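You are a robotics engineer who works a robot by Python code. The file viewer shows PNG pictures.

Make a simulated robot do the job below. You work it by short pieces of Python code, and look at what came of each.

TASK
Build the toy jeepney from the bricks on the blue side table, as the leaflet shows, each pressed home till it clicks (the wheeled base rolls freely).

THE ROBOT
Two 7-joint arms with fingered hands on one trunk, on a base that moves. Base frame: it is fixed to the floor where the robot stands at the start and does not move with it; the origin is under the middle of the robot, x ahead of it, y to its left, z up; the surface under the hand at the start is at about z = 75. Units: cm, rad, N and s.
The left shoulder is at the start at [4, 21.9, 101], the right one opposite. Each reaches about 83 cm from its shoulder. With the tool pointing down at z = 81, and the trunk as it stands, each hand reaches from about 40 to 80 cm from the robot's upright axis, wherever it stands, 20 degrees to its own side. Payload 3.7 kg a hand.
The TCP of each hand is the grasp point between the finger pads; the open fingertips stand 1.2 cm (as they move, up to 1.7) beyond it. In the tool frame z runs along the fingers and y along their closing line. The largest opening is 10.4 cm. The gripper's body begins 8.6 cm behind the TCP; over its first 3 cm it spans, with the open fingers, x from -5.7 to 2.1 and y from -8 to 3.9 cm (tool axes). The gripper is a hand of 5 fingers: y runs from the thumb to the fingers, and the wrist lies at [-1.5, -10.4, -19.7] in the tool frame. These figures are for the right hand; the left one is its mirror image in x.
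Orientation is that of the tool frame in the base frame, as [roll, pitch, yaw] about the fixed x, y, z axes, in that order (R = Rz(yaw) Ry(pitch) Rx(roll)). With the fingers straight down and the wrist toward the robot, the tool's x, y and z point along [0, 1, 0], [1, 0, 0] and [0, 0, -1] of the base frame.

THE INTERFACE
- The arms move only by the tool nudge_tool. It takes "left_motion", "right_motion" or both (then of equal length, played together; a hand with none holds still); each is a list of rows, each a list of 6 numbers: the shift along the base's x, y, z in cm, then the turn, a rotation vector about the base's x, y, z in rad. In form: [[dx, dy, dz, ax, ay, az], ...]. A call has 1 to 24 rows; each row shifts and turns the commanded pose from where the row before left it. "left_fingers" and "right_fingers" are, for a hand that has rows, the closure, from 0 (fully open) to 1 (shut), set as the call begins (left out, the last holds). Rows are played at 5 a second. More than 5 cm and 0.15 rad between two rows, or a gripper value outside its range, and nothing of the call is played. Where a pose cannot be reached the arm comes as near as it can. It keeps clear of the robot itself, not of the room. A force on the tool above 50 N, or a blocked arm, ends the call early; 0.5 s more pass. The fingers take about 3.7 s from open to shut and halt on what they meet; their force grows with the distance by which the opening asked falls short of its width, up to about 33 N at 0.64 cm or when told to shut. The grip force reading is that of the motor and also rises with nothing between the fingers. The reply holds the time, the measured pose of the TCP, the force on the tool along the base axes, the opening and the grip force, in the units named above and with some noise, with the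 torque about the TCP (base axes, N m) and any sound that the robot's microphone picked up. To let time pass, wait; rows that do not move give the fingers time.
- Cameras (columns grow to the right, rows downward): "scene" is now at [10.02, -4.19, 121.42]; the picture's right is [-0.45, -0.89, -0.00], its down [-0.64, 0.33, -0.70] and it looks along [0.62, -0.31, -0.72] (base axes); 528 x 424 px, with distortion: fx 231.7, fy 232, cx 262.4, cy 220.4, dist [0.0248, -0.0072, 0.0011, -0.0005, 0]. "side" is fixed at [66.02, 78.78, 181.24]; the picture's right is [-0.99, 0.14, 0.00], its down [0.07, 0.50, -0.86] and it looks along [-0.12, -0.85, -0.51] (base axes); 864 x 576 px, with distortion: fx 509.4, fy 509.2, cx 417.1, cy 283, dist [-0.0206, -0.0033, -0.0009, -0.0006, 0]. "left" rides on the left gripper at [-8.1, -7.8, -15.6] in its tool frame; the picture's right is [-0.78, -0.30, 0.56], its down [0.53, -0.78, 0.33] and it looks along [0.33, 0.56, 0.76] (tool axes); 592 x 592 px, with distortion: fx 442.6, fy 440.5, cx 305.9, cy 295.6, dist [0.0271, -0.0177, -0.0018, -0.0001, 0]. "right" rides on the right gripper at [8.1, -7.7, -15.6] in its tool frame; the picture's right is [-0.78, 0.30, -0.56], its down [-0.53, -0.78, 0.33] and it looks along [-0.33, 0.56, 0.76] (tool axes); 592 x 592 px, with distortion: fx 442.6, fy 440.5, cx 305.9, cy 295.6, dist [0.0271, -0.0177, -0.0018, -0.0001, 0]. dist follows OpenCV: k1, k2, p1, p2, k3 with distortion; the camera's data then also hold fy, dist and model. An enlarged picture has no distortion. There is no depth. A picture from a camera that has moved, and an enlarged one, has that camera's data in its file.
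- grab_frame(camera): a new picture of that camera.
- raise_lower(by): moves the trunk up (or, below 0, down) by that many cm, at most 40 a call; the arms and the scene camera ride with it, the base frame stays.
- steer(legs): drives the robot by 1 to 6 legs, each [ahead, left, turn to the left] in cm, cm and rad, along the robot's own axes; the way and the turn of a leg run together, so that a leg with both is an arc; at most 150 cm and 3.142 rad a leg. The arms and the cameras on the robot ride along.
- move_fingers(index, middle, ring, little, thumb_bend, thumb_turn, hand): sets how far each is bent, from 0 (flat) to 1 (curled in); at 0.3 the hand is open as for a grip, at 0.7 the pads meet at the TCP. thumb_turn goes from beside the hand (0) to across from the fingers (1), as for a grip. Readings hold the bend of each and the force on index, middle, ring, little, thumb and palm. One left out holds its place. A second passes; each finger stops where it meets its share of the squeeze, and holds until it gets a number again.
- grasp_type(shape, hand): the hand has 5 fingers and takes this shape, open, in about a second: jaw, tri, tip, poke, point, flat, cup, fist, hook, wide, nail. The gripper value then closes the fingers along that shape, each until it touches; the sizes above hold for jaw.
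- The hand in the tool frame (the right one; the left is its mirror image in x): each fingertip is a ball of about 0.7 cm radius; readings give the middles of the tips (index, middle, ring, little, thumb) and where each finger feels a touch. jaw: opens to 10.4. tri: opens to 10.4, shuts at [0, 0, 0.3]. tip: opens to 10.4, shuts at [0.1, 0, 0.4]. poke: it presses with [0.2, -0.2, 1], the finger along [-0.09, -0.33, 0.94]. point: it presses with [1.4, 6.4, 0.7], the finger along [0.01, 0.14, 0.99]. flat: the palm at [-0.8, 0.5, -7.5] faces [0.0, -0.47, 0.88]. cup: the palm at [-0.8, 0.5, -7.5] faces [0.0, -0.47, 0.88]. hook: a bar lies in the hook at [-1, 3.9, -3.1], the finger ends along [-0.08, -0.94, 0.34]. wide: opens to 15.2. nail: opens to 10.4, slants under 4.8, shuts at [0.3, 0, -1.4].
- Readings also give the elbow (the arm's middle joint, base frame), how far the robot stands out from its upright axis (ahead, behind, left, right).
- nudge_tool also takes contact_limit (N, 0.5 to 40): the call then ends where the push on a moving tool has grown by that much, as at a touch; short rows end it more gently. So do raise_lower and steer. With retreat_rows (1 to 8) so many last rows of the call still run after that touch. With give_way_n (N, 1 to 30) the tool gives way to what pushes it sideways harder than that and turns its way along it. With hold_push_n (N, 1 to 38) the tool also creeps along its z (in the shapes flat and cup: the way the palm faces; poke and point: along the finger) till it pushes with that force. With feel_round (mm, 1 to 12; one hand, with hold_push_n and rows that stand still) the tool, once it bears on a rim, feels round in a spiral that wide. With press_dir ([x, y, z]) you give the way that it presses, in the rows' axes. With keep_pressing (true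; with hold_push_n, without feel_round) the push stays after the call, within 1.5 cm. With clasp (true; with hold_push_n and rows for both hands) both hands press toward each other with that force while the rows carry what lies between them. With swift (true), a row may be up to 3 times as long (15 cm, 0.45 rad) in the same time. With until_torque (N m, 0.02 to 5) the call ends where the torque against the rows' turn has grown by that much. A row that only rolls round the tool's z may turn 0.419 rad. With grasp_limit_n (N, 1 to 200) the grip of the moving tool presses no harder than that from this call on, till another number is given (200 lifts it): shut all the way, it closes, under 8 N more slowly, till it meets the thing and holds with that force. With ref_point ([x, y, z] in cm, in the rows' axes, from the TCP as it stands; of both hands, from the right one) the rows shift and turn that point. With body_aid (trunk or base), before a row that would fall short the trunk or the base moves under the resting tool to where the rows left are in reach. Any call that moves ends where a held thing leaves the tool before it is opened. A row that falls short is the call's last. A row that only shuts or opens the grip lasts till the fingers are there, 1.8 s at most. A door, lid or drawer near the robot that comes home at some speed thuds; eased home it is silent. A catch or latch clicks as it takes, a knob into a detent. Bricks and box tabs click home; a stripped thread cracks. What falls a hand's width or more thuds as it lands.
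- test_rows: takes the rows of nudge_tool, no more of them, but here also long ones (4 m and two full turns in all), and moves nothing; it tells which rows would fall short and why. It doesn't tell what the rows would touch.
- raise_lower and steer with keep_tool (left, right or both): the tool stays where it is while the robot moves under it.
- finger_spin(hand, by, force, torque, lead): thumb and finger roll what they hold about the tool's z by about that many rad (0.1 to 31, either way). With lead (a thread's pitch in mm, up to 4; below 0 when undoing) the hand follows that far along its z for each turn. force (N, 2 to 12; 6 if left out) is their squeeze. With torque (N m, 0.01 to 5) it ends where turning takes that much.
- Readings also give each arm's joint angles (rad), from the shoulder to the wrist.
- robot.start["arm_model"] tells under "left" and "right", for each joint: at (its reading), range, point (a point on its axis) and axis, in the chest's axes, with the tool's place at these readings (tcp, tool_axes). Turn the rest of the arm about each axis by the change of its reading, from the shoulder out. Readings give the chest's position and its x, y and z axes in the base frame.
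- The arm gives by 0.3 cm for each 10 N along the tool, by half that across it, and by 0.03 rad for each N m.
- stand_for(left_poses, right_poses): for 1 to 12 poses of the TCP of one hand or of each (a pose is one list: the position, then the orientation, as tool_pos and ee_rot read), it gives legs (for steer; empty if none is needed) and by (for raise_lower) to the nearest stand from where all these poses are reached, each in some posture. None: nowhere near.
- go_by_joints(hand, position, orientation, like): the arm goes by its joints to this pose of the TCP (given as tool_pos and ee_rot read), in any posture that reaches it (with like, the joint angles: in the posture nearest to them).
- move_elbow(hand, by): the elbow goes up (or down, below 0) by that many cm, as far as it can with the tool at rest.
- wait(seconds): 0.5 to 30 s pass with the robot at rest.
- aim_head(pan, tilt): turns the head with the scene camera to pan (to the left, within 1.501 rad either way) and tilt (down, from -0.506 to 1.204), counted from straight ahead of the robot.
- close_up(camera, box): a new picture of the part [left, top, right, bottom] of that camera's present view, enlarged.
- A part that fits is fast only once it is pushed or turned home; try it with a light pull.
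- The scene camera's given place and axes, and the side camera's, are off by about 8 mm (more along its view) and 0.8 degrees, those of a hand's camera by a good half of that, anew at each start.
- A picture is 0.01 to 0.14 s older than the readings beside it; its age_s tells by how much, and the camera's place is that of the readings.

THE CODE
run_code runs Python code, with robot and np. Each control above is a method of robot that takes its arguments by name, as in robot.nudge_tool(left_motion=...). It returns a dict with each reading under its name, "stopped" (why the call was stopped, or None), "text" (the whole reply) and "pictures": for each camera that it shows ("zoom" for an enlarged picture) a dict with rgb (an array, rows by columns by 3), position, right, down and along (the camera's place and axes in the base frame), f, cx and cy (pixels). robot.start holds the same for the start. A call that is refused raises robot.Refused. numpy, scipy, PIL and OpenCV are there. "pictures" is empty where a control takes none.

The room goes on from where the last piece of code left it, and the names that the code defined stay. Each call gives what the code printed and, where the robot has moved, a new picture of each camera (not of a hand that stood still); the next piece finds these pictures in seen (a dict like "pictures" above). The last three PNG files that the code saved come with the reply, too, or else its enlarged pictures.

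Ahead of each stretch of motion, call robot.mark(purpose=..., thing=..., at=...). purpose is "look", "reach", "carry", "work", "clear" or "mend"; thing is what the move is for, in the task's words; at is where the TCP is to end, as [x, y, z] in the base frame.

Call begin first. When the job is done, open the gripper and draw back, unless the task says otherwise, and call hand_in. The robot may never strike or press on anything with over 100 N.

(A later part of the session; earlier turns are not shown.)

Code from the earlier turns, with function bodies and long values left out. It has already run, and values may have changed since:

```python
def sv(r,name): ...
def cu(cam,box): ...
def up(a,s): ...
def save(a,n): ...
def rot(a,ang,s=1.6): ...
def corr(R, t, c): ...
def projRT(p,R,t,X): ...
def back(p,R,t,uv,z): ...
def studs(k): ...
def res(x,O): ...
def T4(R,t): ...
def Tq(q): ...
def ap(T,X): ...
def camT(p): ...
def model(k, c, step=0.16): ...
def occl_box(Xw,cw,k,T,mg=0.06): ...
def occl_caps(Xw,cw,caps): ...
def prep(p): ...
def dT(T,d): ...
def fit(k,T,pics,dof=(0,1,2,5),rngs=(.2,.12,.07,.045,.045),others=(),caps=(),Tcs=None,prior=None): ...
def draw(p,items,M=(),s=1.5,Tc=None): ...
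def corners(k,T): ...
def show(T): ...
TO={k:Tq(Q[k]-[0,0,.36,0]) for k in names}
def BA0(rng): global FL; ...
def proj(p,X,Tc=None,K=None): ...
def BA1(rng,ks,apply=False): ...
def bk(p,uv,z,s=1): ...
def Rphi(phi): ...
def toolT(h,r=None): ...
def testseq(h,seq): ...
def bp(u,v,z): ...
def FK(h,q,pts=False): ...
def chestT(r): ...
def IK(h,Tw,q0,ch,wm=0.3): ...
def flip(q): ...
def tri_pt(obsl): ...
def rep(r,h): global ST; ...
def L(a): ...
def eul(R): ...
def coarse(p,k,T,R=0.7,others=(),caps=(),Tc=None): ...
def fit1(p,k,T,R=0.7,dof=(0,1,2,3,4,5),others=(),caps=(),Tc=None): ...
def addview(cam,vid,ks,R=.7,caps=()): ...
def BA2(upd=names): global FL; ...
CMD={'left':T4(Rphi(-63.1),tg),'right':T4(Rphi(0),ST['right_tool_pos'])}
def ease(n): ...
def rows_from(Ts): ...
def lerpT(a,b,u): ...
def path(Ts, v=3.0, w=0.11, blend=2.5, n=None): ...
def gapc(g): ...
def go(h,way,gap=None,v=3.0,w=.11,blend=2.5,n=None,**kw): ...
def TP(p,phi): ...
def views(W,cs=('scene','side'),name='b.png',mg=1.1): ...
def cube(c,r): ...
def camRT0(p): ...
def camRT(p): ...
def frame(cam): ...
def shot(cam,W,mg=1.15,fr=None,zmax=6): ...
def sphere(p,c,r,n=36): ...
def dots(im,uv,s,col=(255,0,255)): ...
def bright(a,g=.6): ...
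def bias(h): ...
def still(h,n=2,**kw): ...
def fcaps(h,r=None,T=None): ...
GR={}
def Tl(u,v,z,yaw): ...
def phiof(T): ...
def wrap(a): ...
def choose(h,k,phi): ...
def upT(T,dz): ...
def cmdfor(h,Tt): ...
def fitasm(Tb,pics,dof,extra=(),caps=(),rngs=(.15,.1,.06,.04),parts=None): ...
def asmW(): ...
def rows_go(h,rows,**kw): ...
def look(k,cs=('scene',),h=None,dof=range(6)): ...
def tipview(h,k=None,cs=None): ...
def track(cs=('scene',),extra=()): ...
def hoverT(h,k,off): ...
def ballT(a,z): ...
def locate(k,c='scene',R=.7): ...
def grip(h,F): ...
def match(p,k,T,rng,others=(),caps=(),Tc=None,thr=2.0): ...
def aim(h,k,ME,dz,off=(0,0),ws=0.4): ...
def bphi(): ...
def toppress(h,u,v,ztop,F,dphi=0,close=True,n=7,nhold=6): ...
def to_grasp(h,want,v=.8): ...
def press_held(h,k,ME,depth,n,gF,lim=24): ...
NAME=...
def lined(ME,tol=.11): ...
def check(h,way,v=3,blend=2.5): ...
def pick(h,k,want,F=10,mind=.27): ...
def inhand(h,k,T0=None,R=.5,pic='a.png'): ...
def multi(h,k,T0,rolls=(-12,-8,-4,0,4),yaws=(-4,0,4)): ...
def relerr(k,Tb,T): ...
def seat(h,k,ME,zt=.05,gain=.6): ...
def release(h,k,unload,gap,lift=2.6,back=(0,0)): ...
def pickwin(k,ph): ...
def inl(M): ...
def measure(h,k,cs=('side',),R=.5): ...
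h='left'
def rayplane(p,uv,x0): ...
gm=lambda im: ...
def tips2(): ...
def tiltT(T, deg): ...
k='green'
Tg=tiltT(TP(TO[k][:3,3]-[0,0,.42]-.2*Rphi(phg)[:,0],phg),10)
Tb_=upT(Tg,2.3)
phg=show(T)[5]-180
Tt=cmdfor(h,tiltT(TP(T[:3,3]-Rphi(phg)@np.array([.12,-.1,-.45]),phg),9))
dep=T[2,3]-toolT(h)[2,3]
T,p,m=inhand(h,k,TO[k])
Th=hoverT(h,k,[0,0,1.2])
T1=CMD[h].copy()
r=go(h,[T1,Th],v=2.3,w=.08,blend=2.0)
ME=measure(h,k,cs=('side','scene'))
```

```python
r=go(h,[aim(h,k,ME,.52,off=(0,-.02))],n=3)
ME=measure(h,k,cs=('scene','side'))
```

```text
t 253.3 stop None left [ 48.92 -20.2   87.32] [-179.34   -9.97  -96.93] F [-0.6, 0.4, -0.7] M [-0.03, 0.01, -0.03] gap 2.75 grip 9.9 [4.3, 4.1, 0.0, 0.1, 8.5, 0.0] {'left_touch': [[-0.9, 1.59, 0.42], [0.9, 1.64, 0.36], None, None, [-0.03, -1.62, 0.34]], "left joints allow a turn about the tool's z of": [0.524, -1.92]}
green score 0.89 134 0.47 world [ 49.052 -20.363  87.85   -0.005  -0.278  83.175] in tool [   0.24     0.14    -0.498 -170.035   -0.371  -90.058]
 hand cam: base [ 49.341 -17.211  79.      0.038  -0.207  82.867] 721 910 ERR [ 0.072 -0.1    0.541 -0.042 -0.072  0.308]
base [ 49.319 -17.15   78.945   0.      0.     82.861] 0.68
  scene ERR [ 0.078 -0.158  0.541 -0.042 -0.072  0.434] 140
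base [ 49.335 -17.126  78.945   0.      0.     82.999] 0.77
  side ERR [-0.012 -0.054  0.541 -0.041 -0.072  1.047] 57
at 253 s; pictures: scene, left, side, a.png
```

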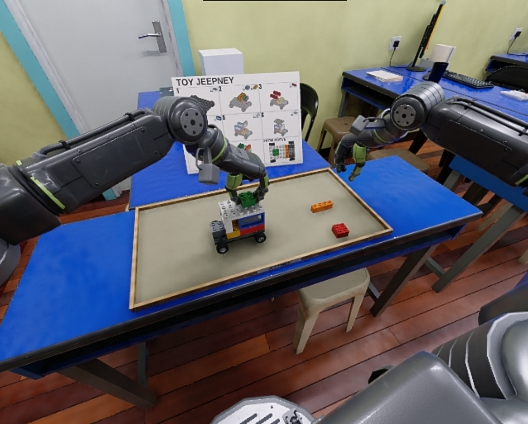

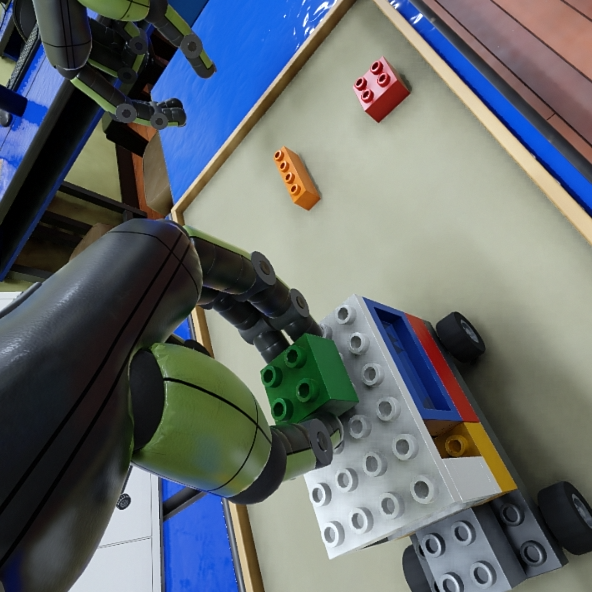

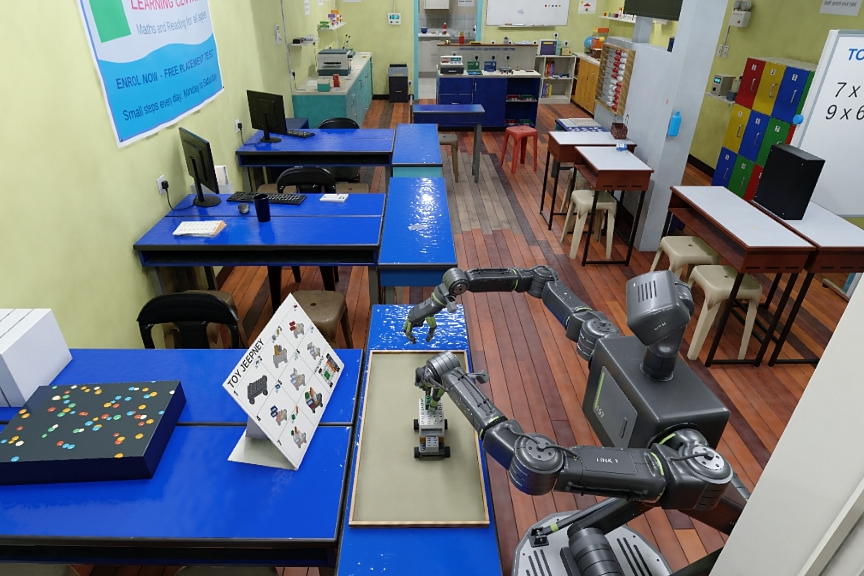

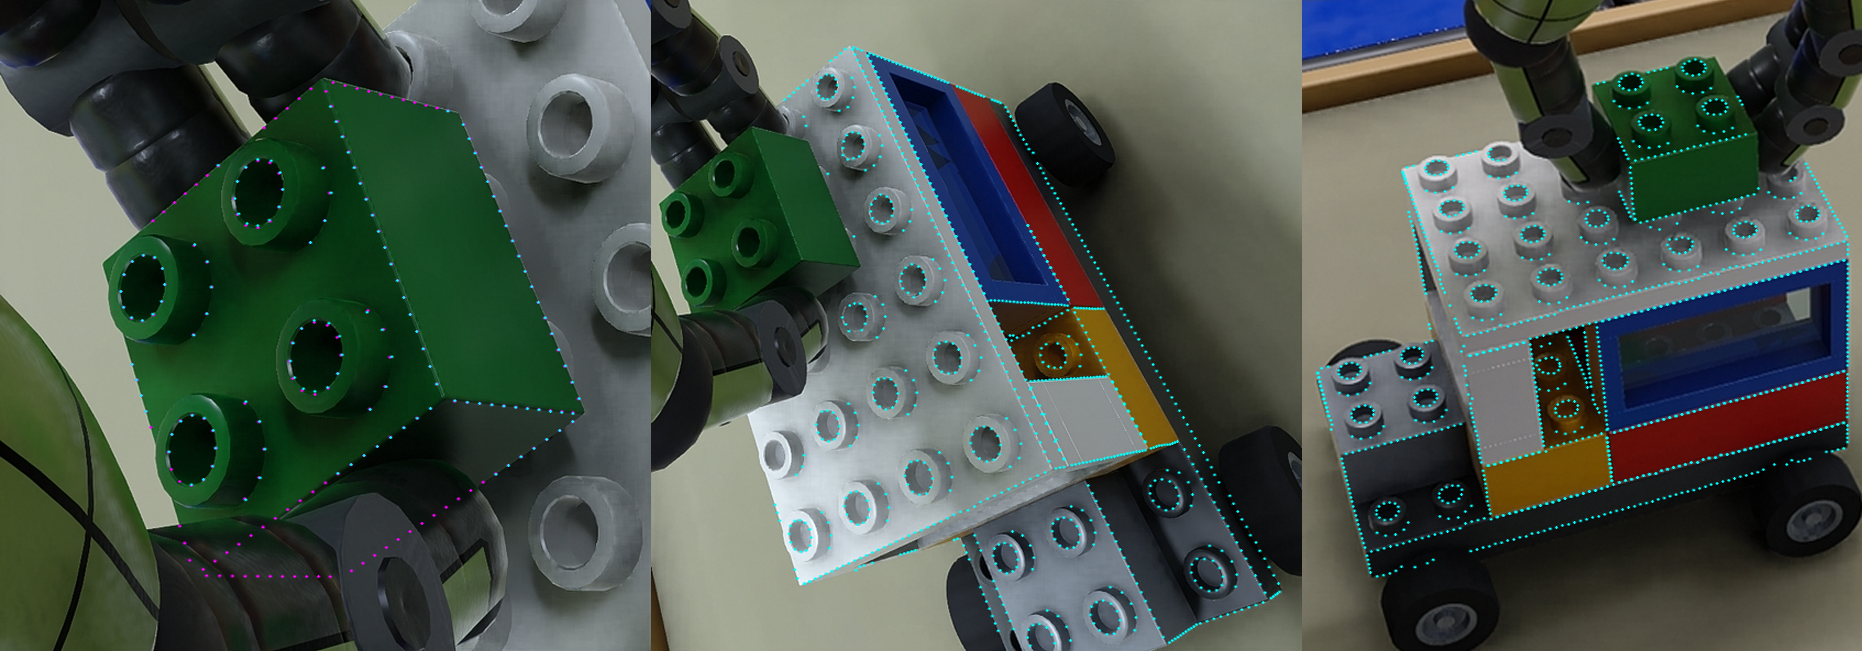

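```python
ME2={'x':(0,0,np.array([.07,-.09,.57,0,0,.4]))}
r=seat(h,k,ME2,zt=.1,gain=.75)
ME=measure(h,k,cs=('scene','side'))
```

```text
t 254.2 stop None left [ 48.83 -20.18  87.18] [-179.74  -10.43  -97.33] F [1.5, 0.2, 3.2] M [-0.09, 0.01, -0.03] gap 2.75 grip 10.1 [8.5, 4.1, 0.0, 0.1, 8.8, 0.0] {'left_touch': [[-0.96, 1.79, 0.7], [0.92, 1.55, 0.38], None, None, [0.05, -1.67, 0.34]], "left joints allow a turn about the tool's z of": [0.524, -1.92]}
green score 0.9 133 0.44 world [ 48.97  -20.332  87.723  -0.678   0.314  82.538] in tool [   0.254    0.13    -0.506 -170.251   -0.595  -89.931]
 hand cam: base [ 49.324 -17.124  79.082   0.141  -0.041  82.875] 756 922 ERR [-0.033 -0.053  0.324 -0.819  0.356 -0.336]
base [ 49.316 -17.156  78.945   0.      0.     82.865] 0.69
  scene ERR [-0.027 -0.111  0.324 -0.82   0.354 -0.092] 151
base [ 49.331 -17.148  78.945   0.      0.     82.988] 0.77
  side ERR [-0.124 -0.002  0.324 -0.822  0.35   0.502] 57
at 254 s; pictures: scene, side, a.png
```

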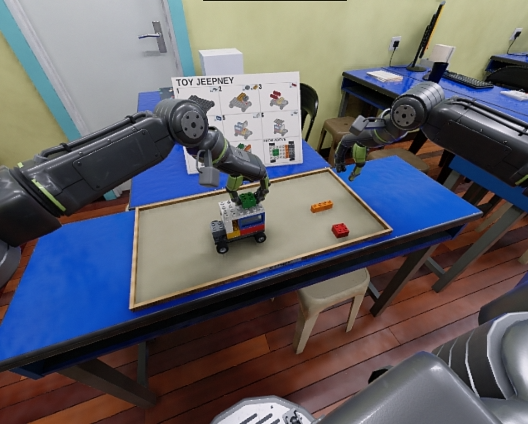

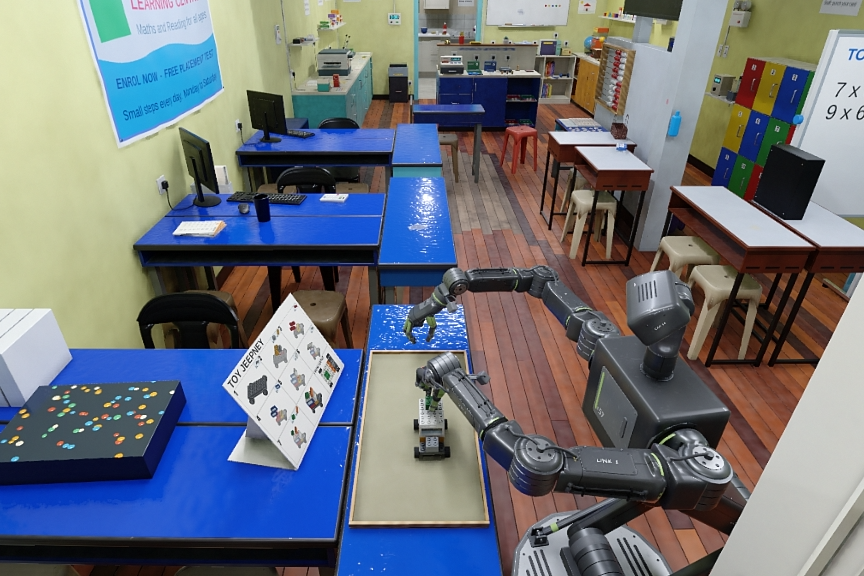

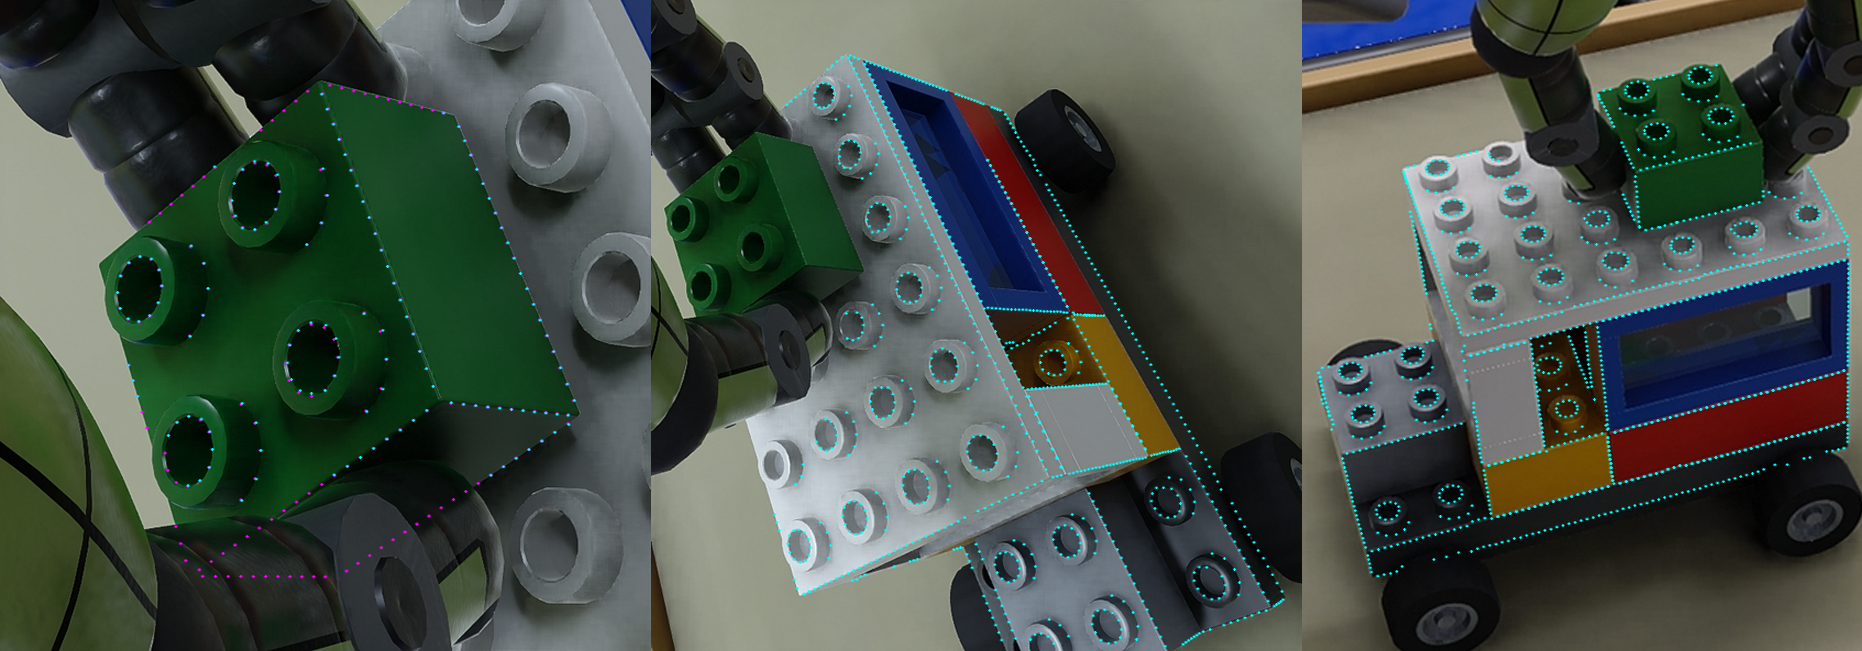

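```python
Rb=TO['base'][:3,:3]; w_=Rb@np.radians([1.2,2.0,0])
r=rows_go(h,[[0,0,-.17,*(w_/3)]]*3)
ME=measure(h,k,cs=('scene',))
```

```text
t 255.1 stop None left [ 48.79 -20.35  86.92] [178.13  -9.17 -96.82] F [1.8, 1.0, 9.8] M [-0.1, 0.02, 0.05] gap 2.77 grip 10.3 [11.4, 4.6, 0.0, 0.1, 9.6, 0.1] {'left_touch': [[-1.0, 1.81, 0.83], [0.9, 1.62, 0.42], None, None, [0.03, -1.64, 0.23]], "left joints allow a turn about the tool's z of": [0.524, -1.92]}
green score 0.89 128 0.44 world [ 48.953 -20.483  87.515   0.32    1.986  82.434] in tool [   0.27     0.131   -0.556 -170.494   -0.212  -89.579]
 hand cam: base [ 49.268 -17.298  78.957   0.075  -0.163  82.959] 686 849 ERR [-0.046 -0.057  0.249  0.253  2.147 -0.532]
base [ 49.29  -17.244  78.945   0.      0.     82.906] 0.67
  scene ERR [-0.039 -0.117  0.249  0.249  2.148 -0.335] 149
at 255 s; pictures: scene, side, a.png
```

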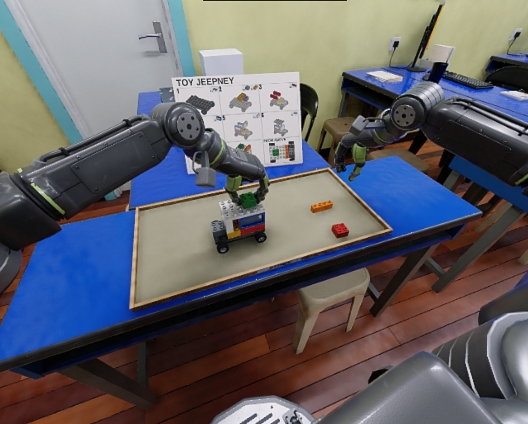

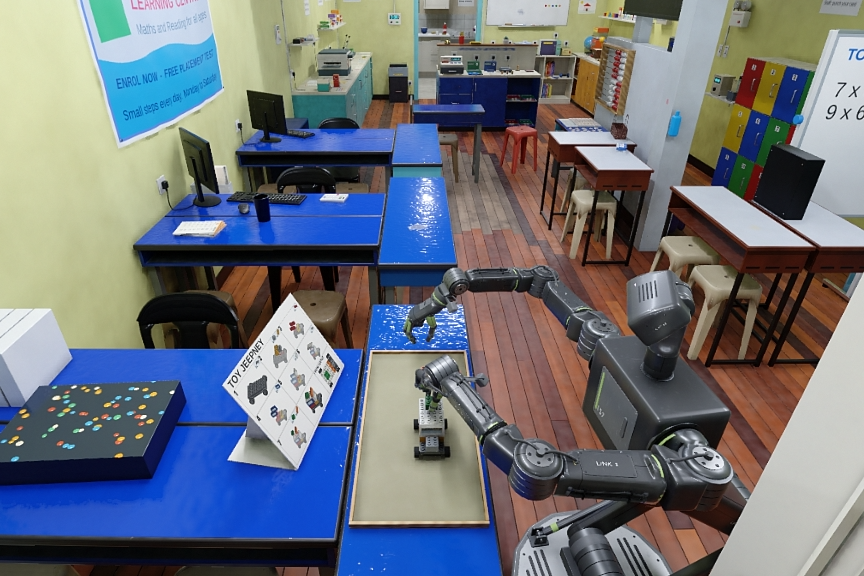

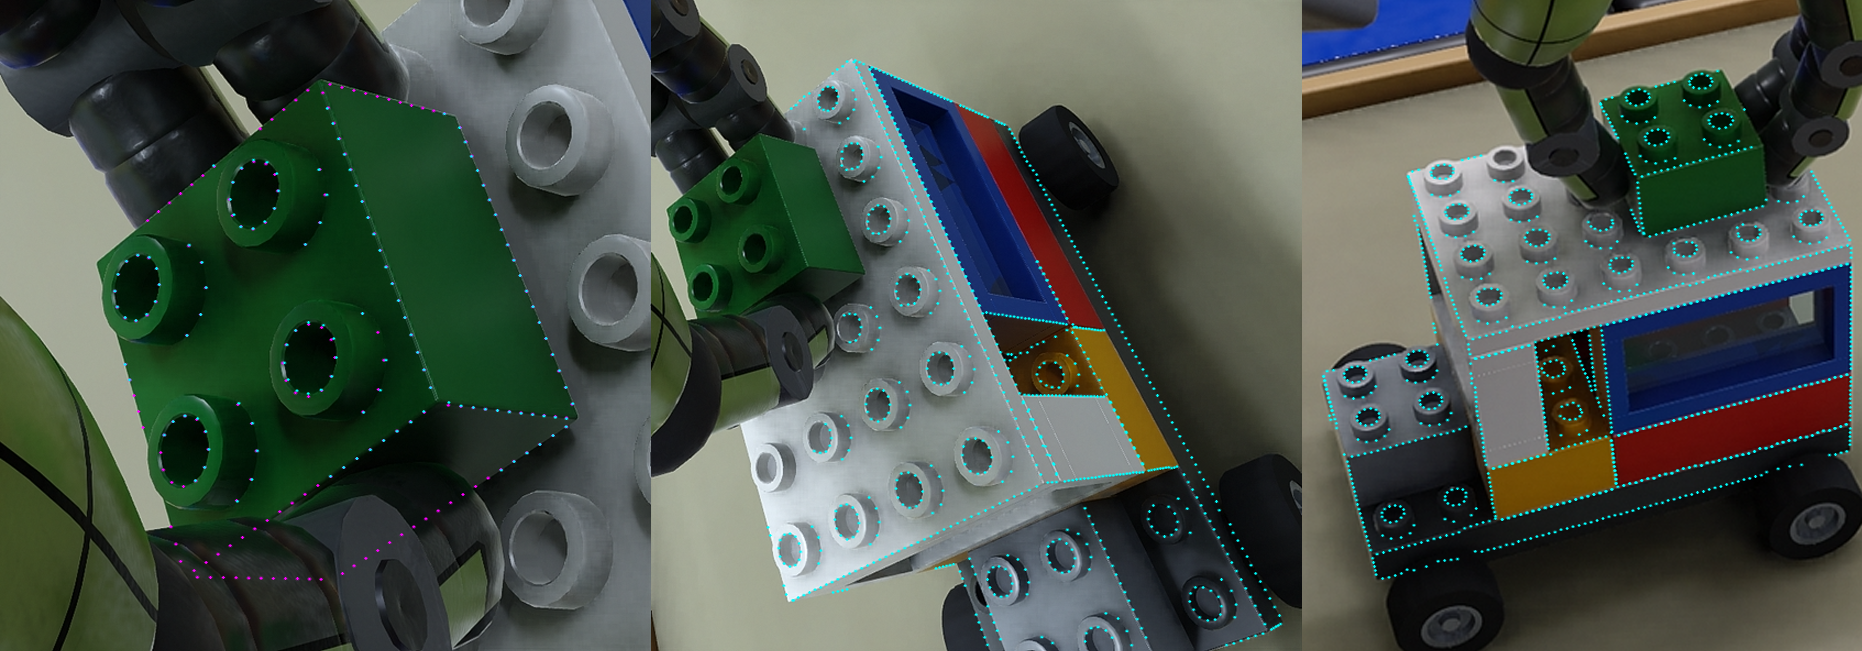

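```python
r=release(h,k,.6,4.0)
Tu=cmdfor(h,TP(ap(TO['base'],[-3.3,0,8.32+.3+.41+1.12+.6]),bphi()-90))
r=go(h,[upT(CMD[h],1.6),Tu],n=4,blend=.7)
print(bphi())
look(k,('scene','side'),dof=(2,3,4))
```

```text
t 256.0 stop None left [ 48.78 -20.19  87.16] [178.53  -8.94 -96.99] F [-0.3, -0.2, 2.4] M [-0.02, 0.02, -0.04] gap 2.78 grip 9.9 [6.4, 4.7, 0.0, 0.1, 9.0, 0.1] {'left_touch': [[-0.96, 1.78, 0.46], [0.85, 1.58, 0.35], None, None, [-0.02, -1.63, 0.28]], "left joints allow a turn about the tool's z of": [0.524, -1.92]}
t 257.3 stop None left [ 48.74 -20.16  87.13] [178.53  -8.94 -97.05] F [-0.3, -0.3, 2.3] M [-0.06, 0.03, -0.05] gap 4.24 grip 3.5 [2.1, 0.7, 0.1, 0.0, 0.1, 0.1] {'left_mean force': [0.14, -0.17, 2.77], 'left_touch': [[-1.14, 3.13, 1.21], [0.89, 2.25, 0.41], None, None, None], 'right_mean force': [-0.01, 0.2, 0.18], "left joints allow a turn about the tool's z of": [0.524, -1.92]}
[[-0.93, 2.94, 0.37], [0.95, 2.8, 0.4], [2.47, -0.73, -5.79], [3.65, -0.73, -6.26], [-0.03, -2.82, 0.4]]
t 258.6 stop None left [ 49.06 -20.5   89.52] [179.85   0.11 -97.16] F [0.2, 0.6, 0.1] M [0.01, 0.02, 0.02] gap 4.02 grip 0.2 [0.0, 0.0, 0.0, 0.1, 0.0, 0.0] {"left joints allow a turn about the tool's z of": [0.175, -1.571]}
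-7.093999999999994
  scene base [ 49.285 -17.338  78.945   0.      0.     82.866] ERR [ 0.019 -0.009  0.332 -0.26  -0.569  0.006] 155
  side base [ 49.304 -17.337  78.945   0.      0.     82.996] ERR [-0.075  0.001  0.28   0.043  2.226 -0.008] 82
at 259 s; pictures: scene, left, side, b.png
```

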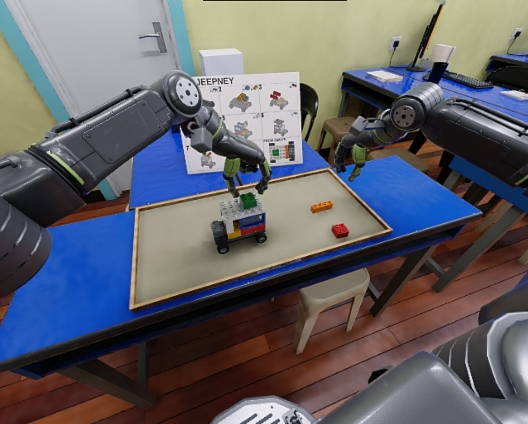

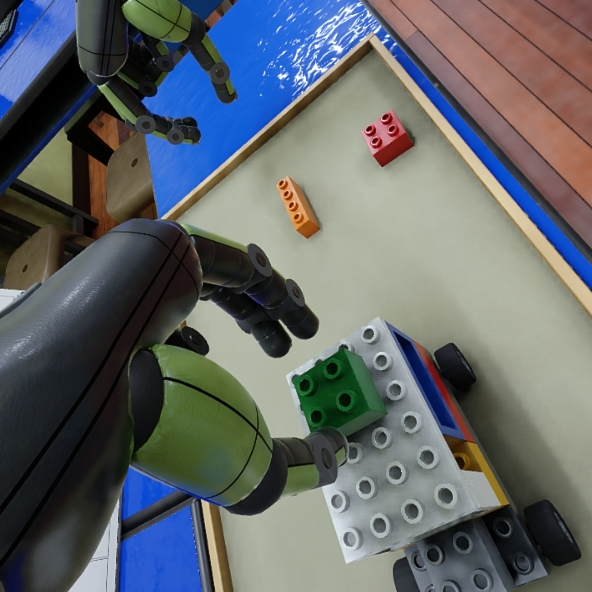

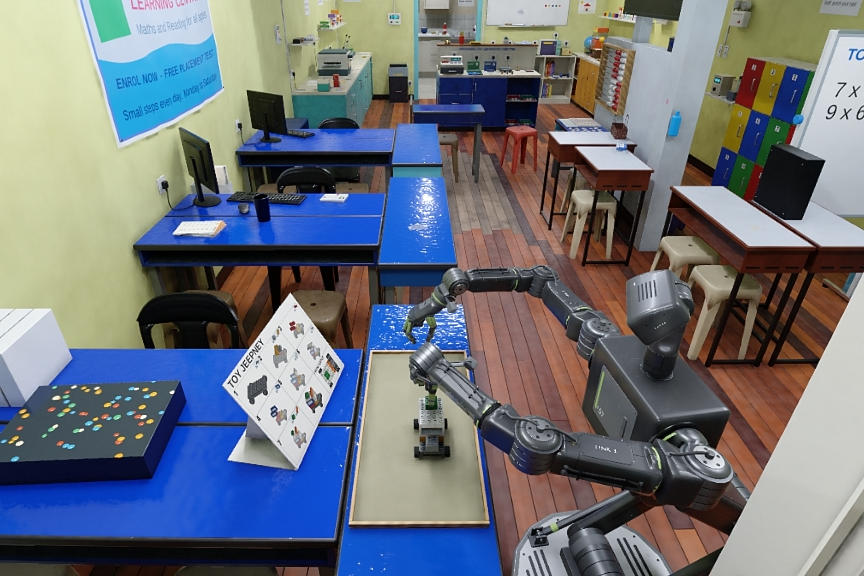

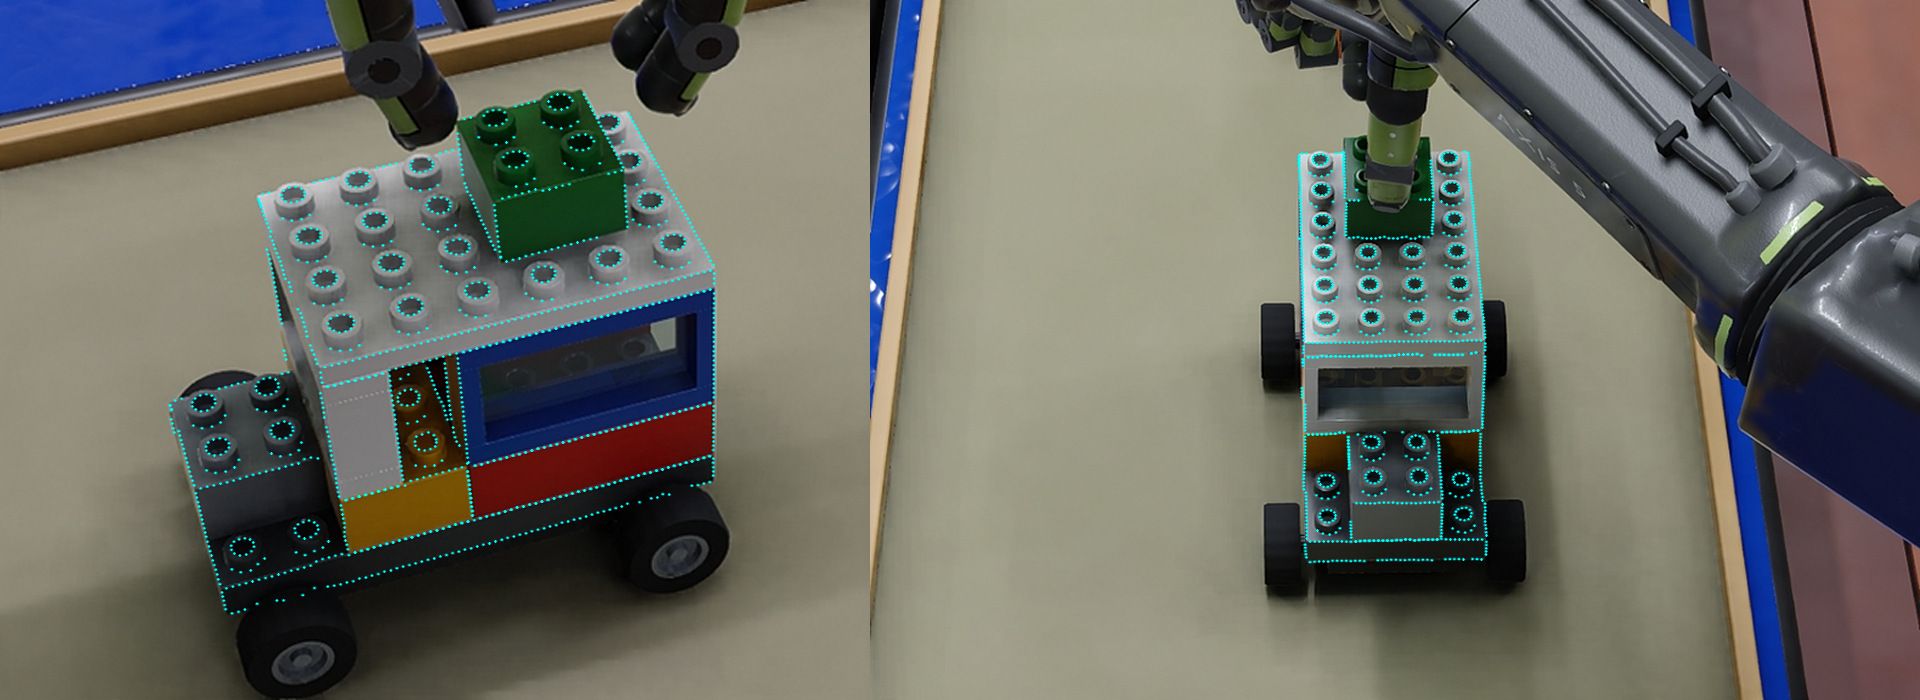

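```python
robot.mark(purpose='work',thing=NAME[k],at=L(ap(TO['base'],[-3.25,0,8.32+1.4])))
r=toppress(h,-3.25,0,8.32+.33,20,dphi=-90)
look(k,('scene','side'),dof=(2,3,4))
```

```text
t 261.8 stop None left [ 48.83 -20.56  89.52] [179.97   0.   -97.16] F [-0.7, 0.3, 0.4] M [0.0, 0.01, 0.01] gap 0.0 grip 2.9 [0.1, 0.0, 0.0, 0.0, 0.1, 0.0] {"left joints allow a turn about the tool's z of": [0.175, -1.571]}
t 263.3 stop None left [ 48.78 -20.77  88.92] [179.39  -0.17 -96.93] F [1.2, -0.6, 19.7] M [0.02, 0.08, 0.0] gap 0.0 grip 12.2 [13.6, 0.0, 0.0, 0.0, 20.8, 0.1] {'left_mean force': [0.3, 0.13, 11.87], 'left_touch': [[-0.5, 0.47, 0.77], None, None, None, [-0.23, -0.28, 0.67]], 'right_mean force': [0.13, -0.09, 0.14], "left joints allow a turn about the tool's z of": [0.175, -1.571], 'heard': 'click'}
[[-0.78  0.42  0.36]
 [ 0.94  0.2   0.26]
 [ 0.   -0.3   0.27]]
  scene base [ 49.243 -17.618  78.945   0.      0.     82.85 ] ERR [ 0.026  0.054 -0.008  1.619 -0.773  0.002] 104
  side base [ 49.269 -17.609  78.945   0.      0.     82.985] ERR [ 0.226 -0.014 -0.144 -0.412 -6.767  0.009] 91
at 263 s; pictures: scene, left, side, b.png
```

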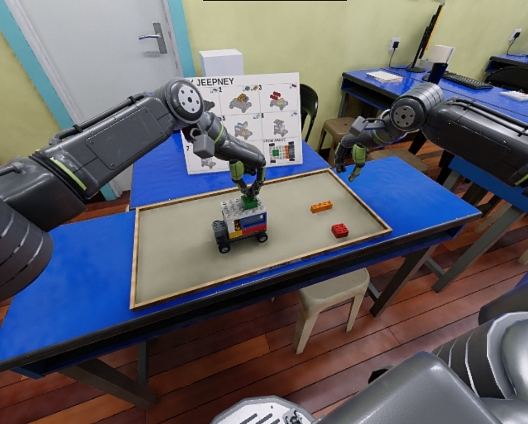

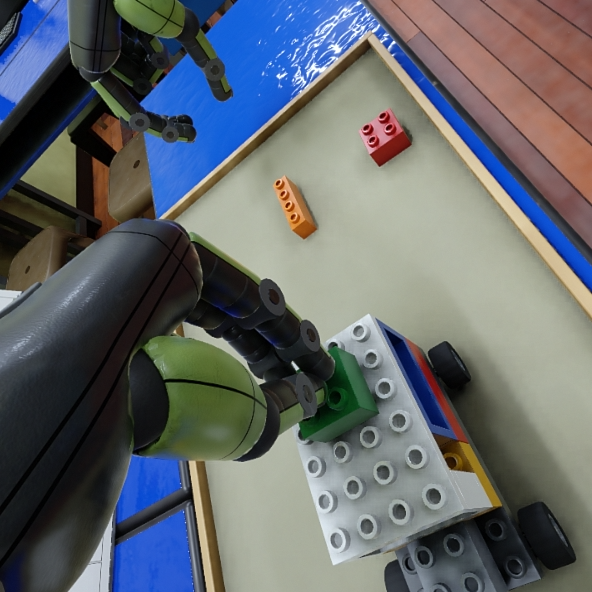

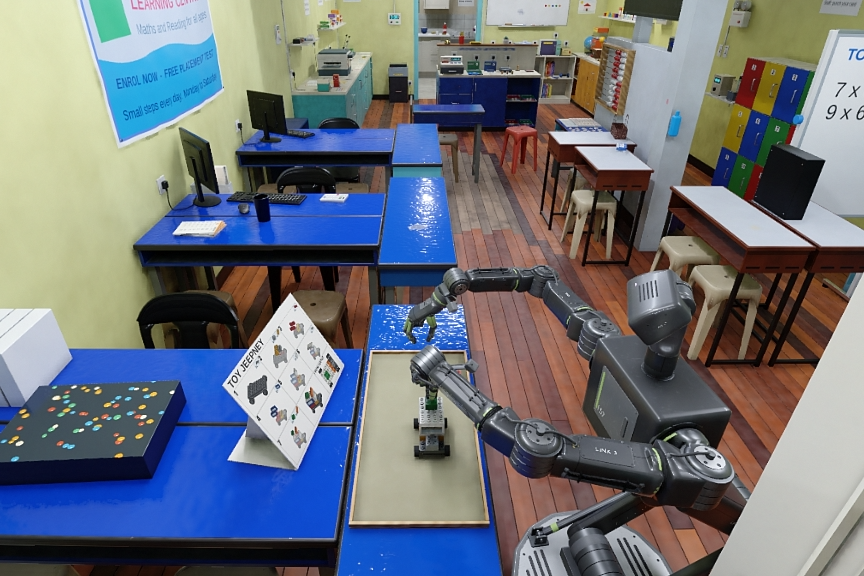

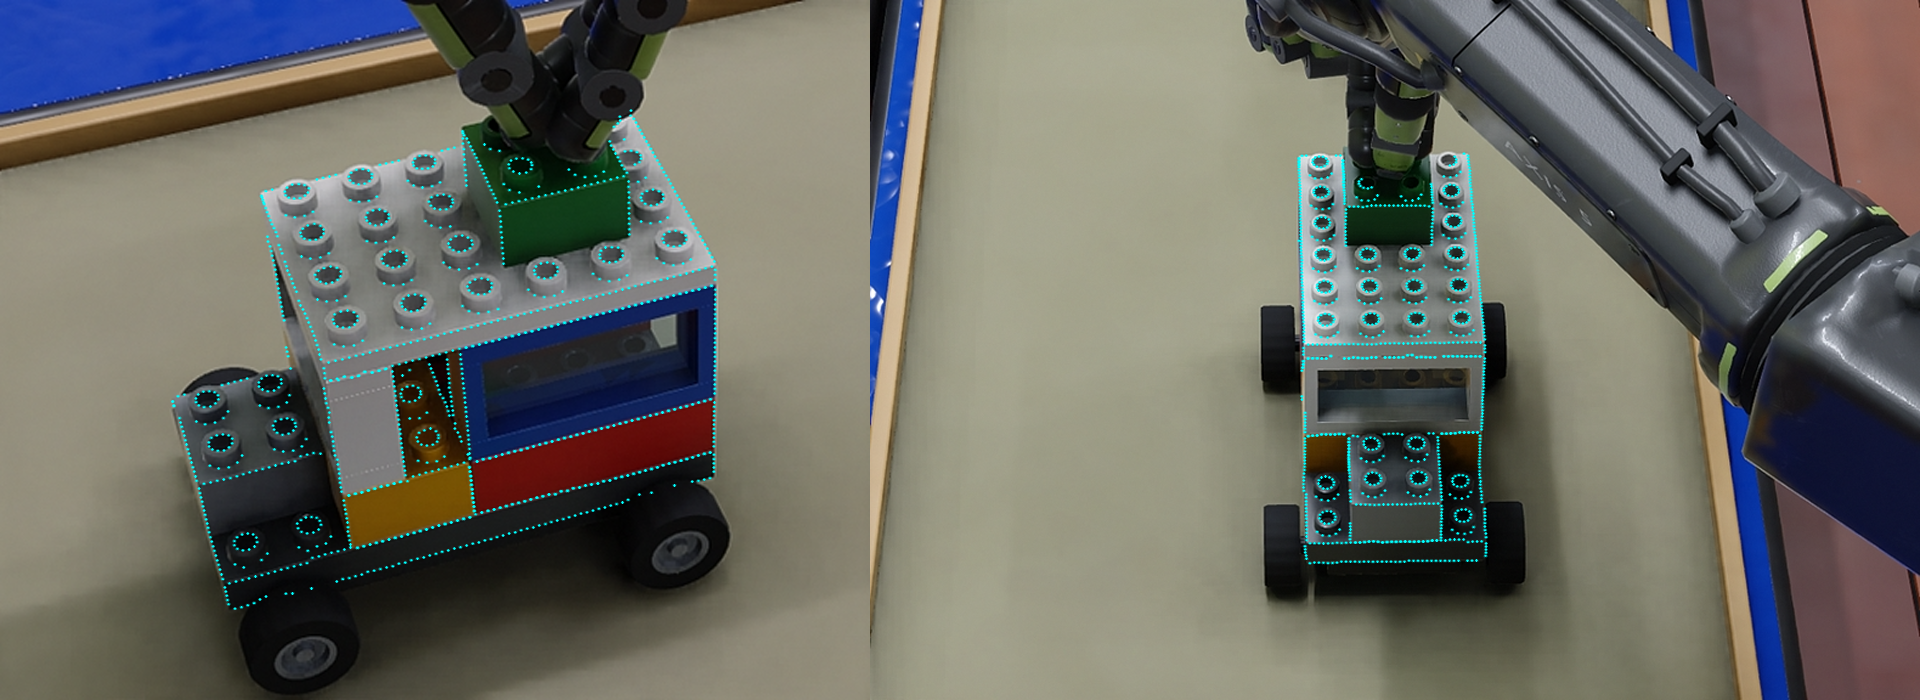

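```python
Tpk=TP([45,6,93],-80)
robot.mark(purpose='clear',thing=NAME[k],at=L(Tpk[:3,3]))
r=rows_go(h,[[0,0,.7,0,0,0],[0,0,.7,0,0,0],[0,0,1.6,0,0,0]]); CMD[h]=toolT(h)
assert check(h,[upT(CMD[h],1.5),Tpk])
r=go(h,[upT(CMD[h],1.5),Tpk],gap=10.4,v=3.5)
look(k,('scene','side'),dof=(2,3,4))
h='right';k='orange'
TO[k]=locate(k); ph=show(TO[k])[5]-90
Tg=TP(TO[k][:3,3]-Rphi(ph)@np.array([0,-.12,-.38]),ph)
robot.mark(purpose='reach',thing=NAME[k],at=L(Tg[:3,3]))
r=go(h,[cmdfor(h,upT(Tg,4.5)),cmdfor(h,upT(Tg,2.4))],gap=2.7,v=2.2,blend=1.5,grasp_limit_n=12)
T,p,m=inhand(h,k,TO[k],R=.6)
```

```text
t 264.2 stop None left [ 48.68 -20.58  90.75] [-179.97   -0.11  -97.05] F [-0.5, 0.6, -0.6] M [0.02, -0.02, -0.01] gap 0.0 grip 12.2 [0.0, 0.0, 0.0, 0.0, 0.1, 0.0] {"left joints allow a turn about the tool's z of": [0.175, -1.571]}
every row is in reach
t 266.5 stop None left [45.05  5.91 92.92] [-179.97   -0.11  -80.2 ] F [0.1, 0.1, 0.3] M [0.04, 0.04, 0.01] gap 10.39 grip 0.1 [0.0, 0.0, 0.1, 0.0, 0.0, 0.1] {"left joints allow a turn about the tool's z of": [2.443, -3.665]}
  scene base [ 49.265 -17.558  78.945   0.      0.     82.941] ERR [ 0.006 -0.009 -0.002 -0.265 -0.175  0.   ] 164
  side base [ 49.28  -17.527  78.945   0.      0.     82.945] ERR [ 0.004 -0.008  0.003 -0.235 -0.108  0.   ] 165
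orange [ 47.421 -42.883  77.658   0.      0.     83.621] 0.88 217 0.27
t 267.9 stop None right [ 47.53 -42.8   79.67] [-179.79   -0.11   -6.52] F [-0.1, -0.4, -0.7] M [0.0, -0.02, -0.02] gap 2.74 grip 0.1 [0.1, 0.0, 0.0, 0.0, 0.0, 0.0] {"right joints allow a turn about the tool's z of": [2.618, -3.142]}
orange score 0.93 188 0.17 world [ 47.449 -42.825  77.72   -0.095   0.176  83.24 ] in tool [ -0.038  -0.071   1.95  179.699  -0.29    0.241]
at 268 s; pictures: scene, right, left, side, b.png, a.png
```

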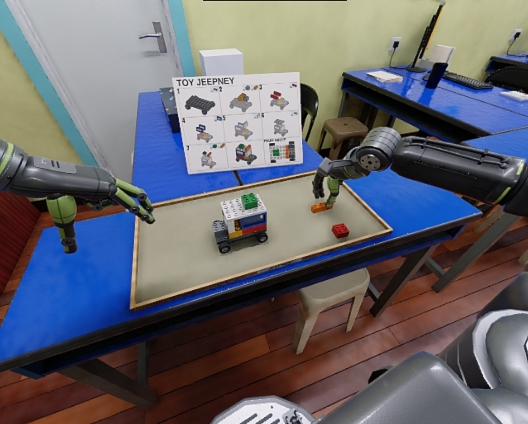

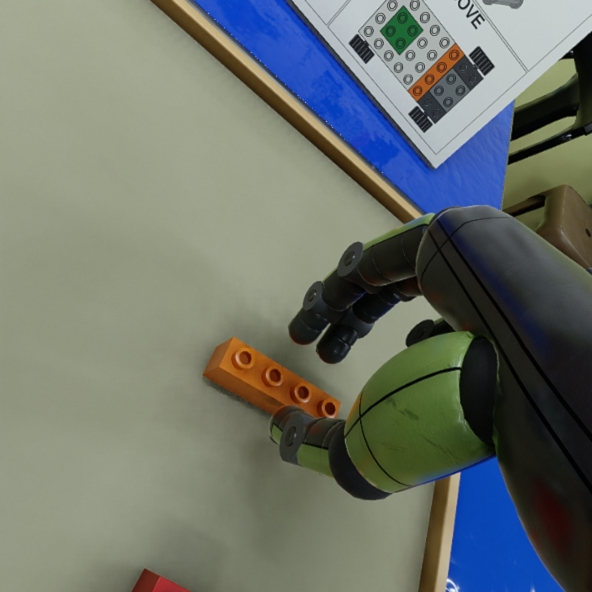

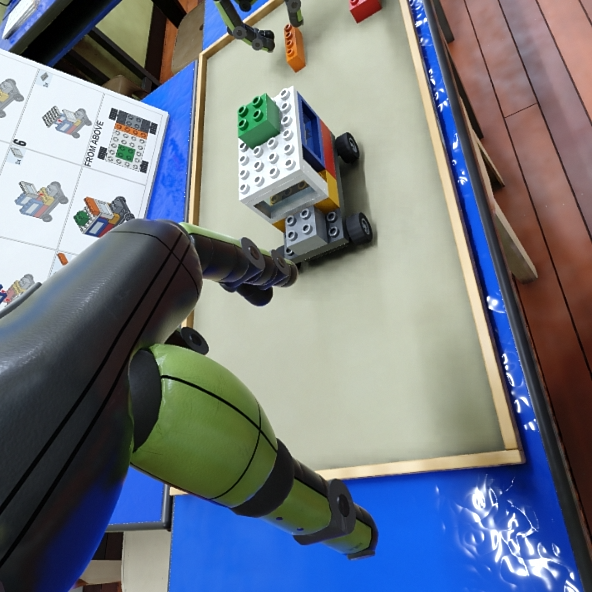

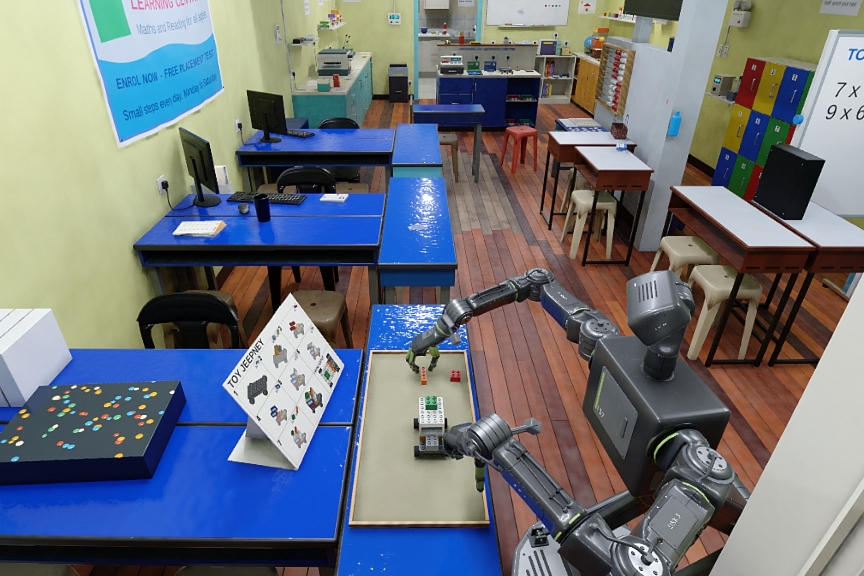

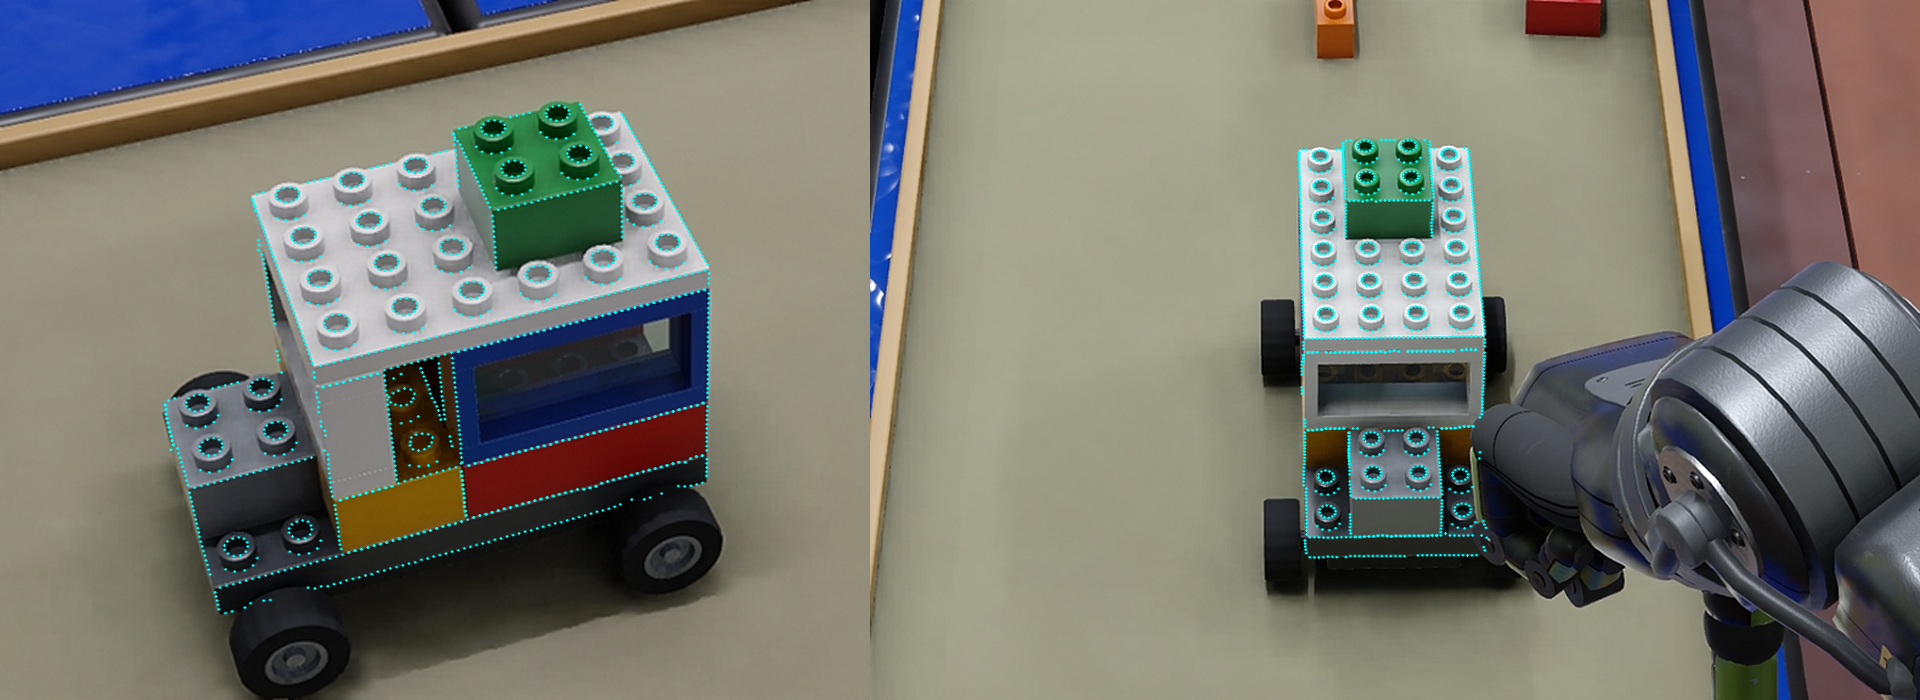

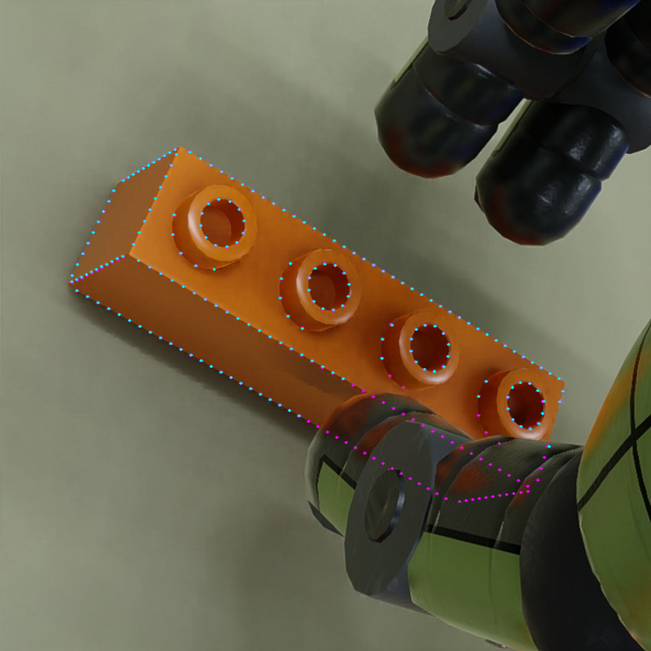

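```python
pick(h,k,[0,-.12,-.36],F=10)
choose(h,k,83); Th=hoverT(h,k,[0,0,1.3]); print(show(Th))
T1=lerpT(CMD[h],Th,.05); T1[2,3]=CMD[h][2,3]+6
T2=lerpT(CMD[h],Th,.5); T2[2,3]=Th[2,3]+3.2
T3=upT(Th,3.0)
check(h,[T1,T2,T3,Th])
```

```text
t 269.2 stop None right [ 47.58 -42.88  77.45] [179.74  -0.06  -6.46] F [-0.2, -0.2, 0.1] M [0.0, -0.04, -0.04] gap 2.74 grip 0.1 [0.1, 0.0, 0.1, 0.0, 0.0, 0.0] {"right joints allow a turn about the tool's z of": [2.618, -3.142]}
orange score 0.89 172 0.22 world [ 47.487 -42.819  77.749  -0.203   0.075  83.284] in tool [   0.051   -0.098   -0.3   -179.941   -0.134    0.253]
t 270.7 stop None right [ 47.61 -42.86  77.45] [179.62  -0.06  -6.58] F [-0.4, -0.2, 1.5] M [-0.03, -0.02, -0.05] gap 1.25 grip 9.6 [3.9, 4.9, 0.1, 0.0, 8.8, 0.0] {'left_mean force': [0.03, -0.03, 0.05], 'right_mean force': [0.08, 0.23, -0.13], 'right_touch': [[0.84, 0.83, 0.3], [-0.81, 0.65, 0.44], None, None, [-0.05, -0.81, 0.36]], "right joints allow a turn about the tool's z of": [2.618, -3.142]}
orange score 0.56 142 0.23 world [ 47.467 -42.797  77.785   0.163   0.072  80.132] in tool [   0.047   -0.148   -0.336 -179.463   -0.151    3.29 ]
[ 49.575 -15.195  88.299 179.422   0.168 176.322]
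every row is in reach
at 271 s; pictures: scene, right, side, a.png
```

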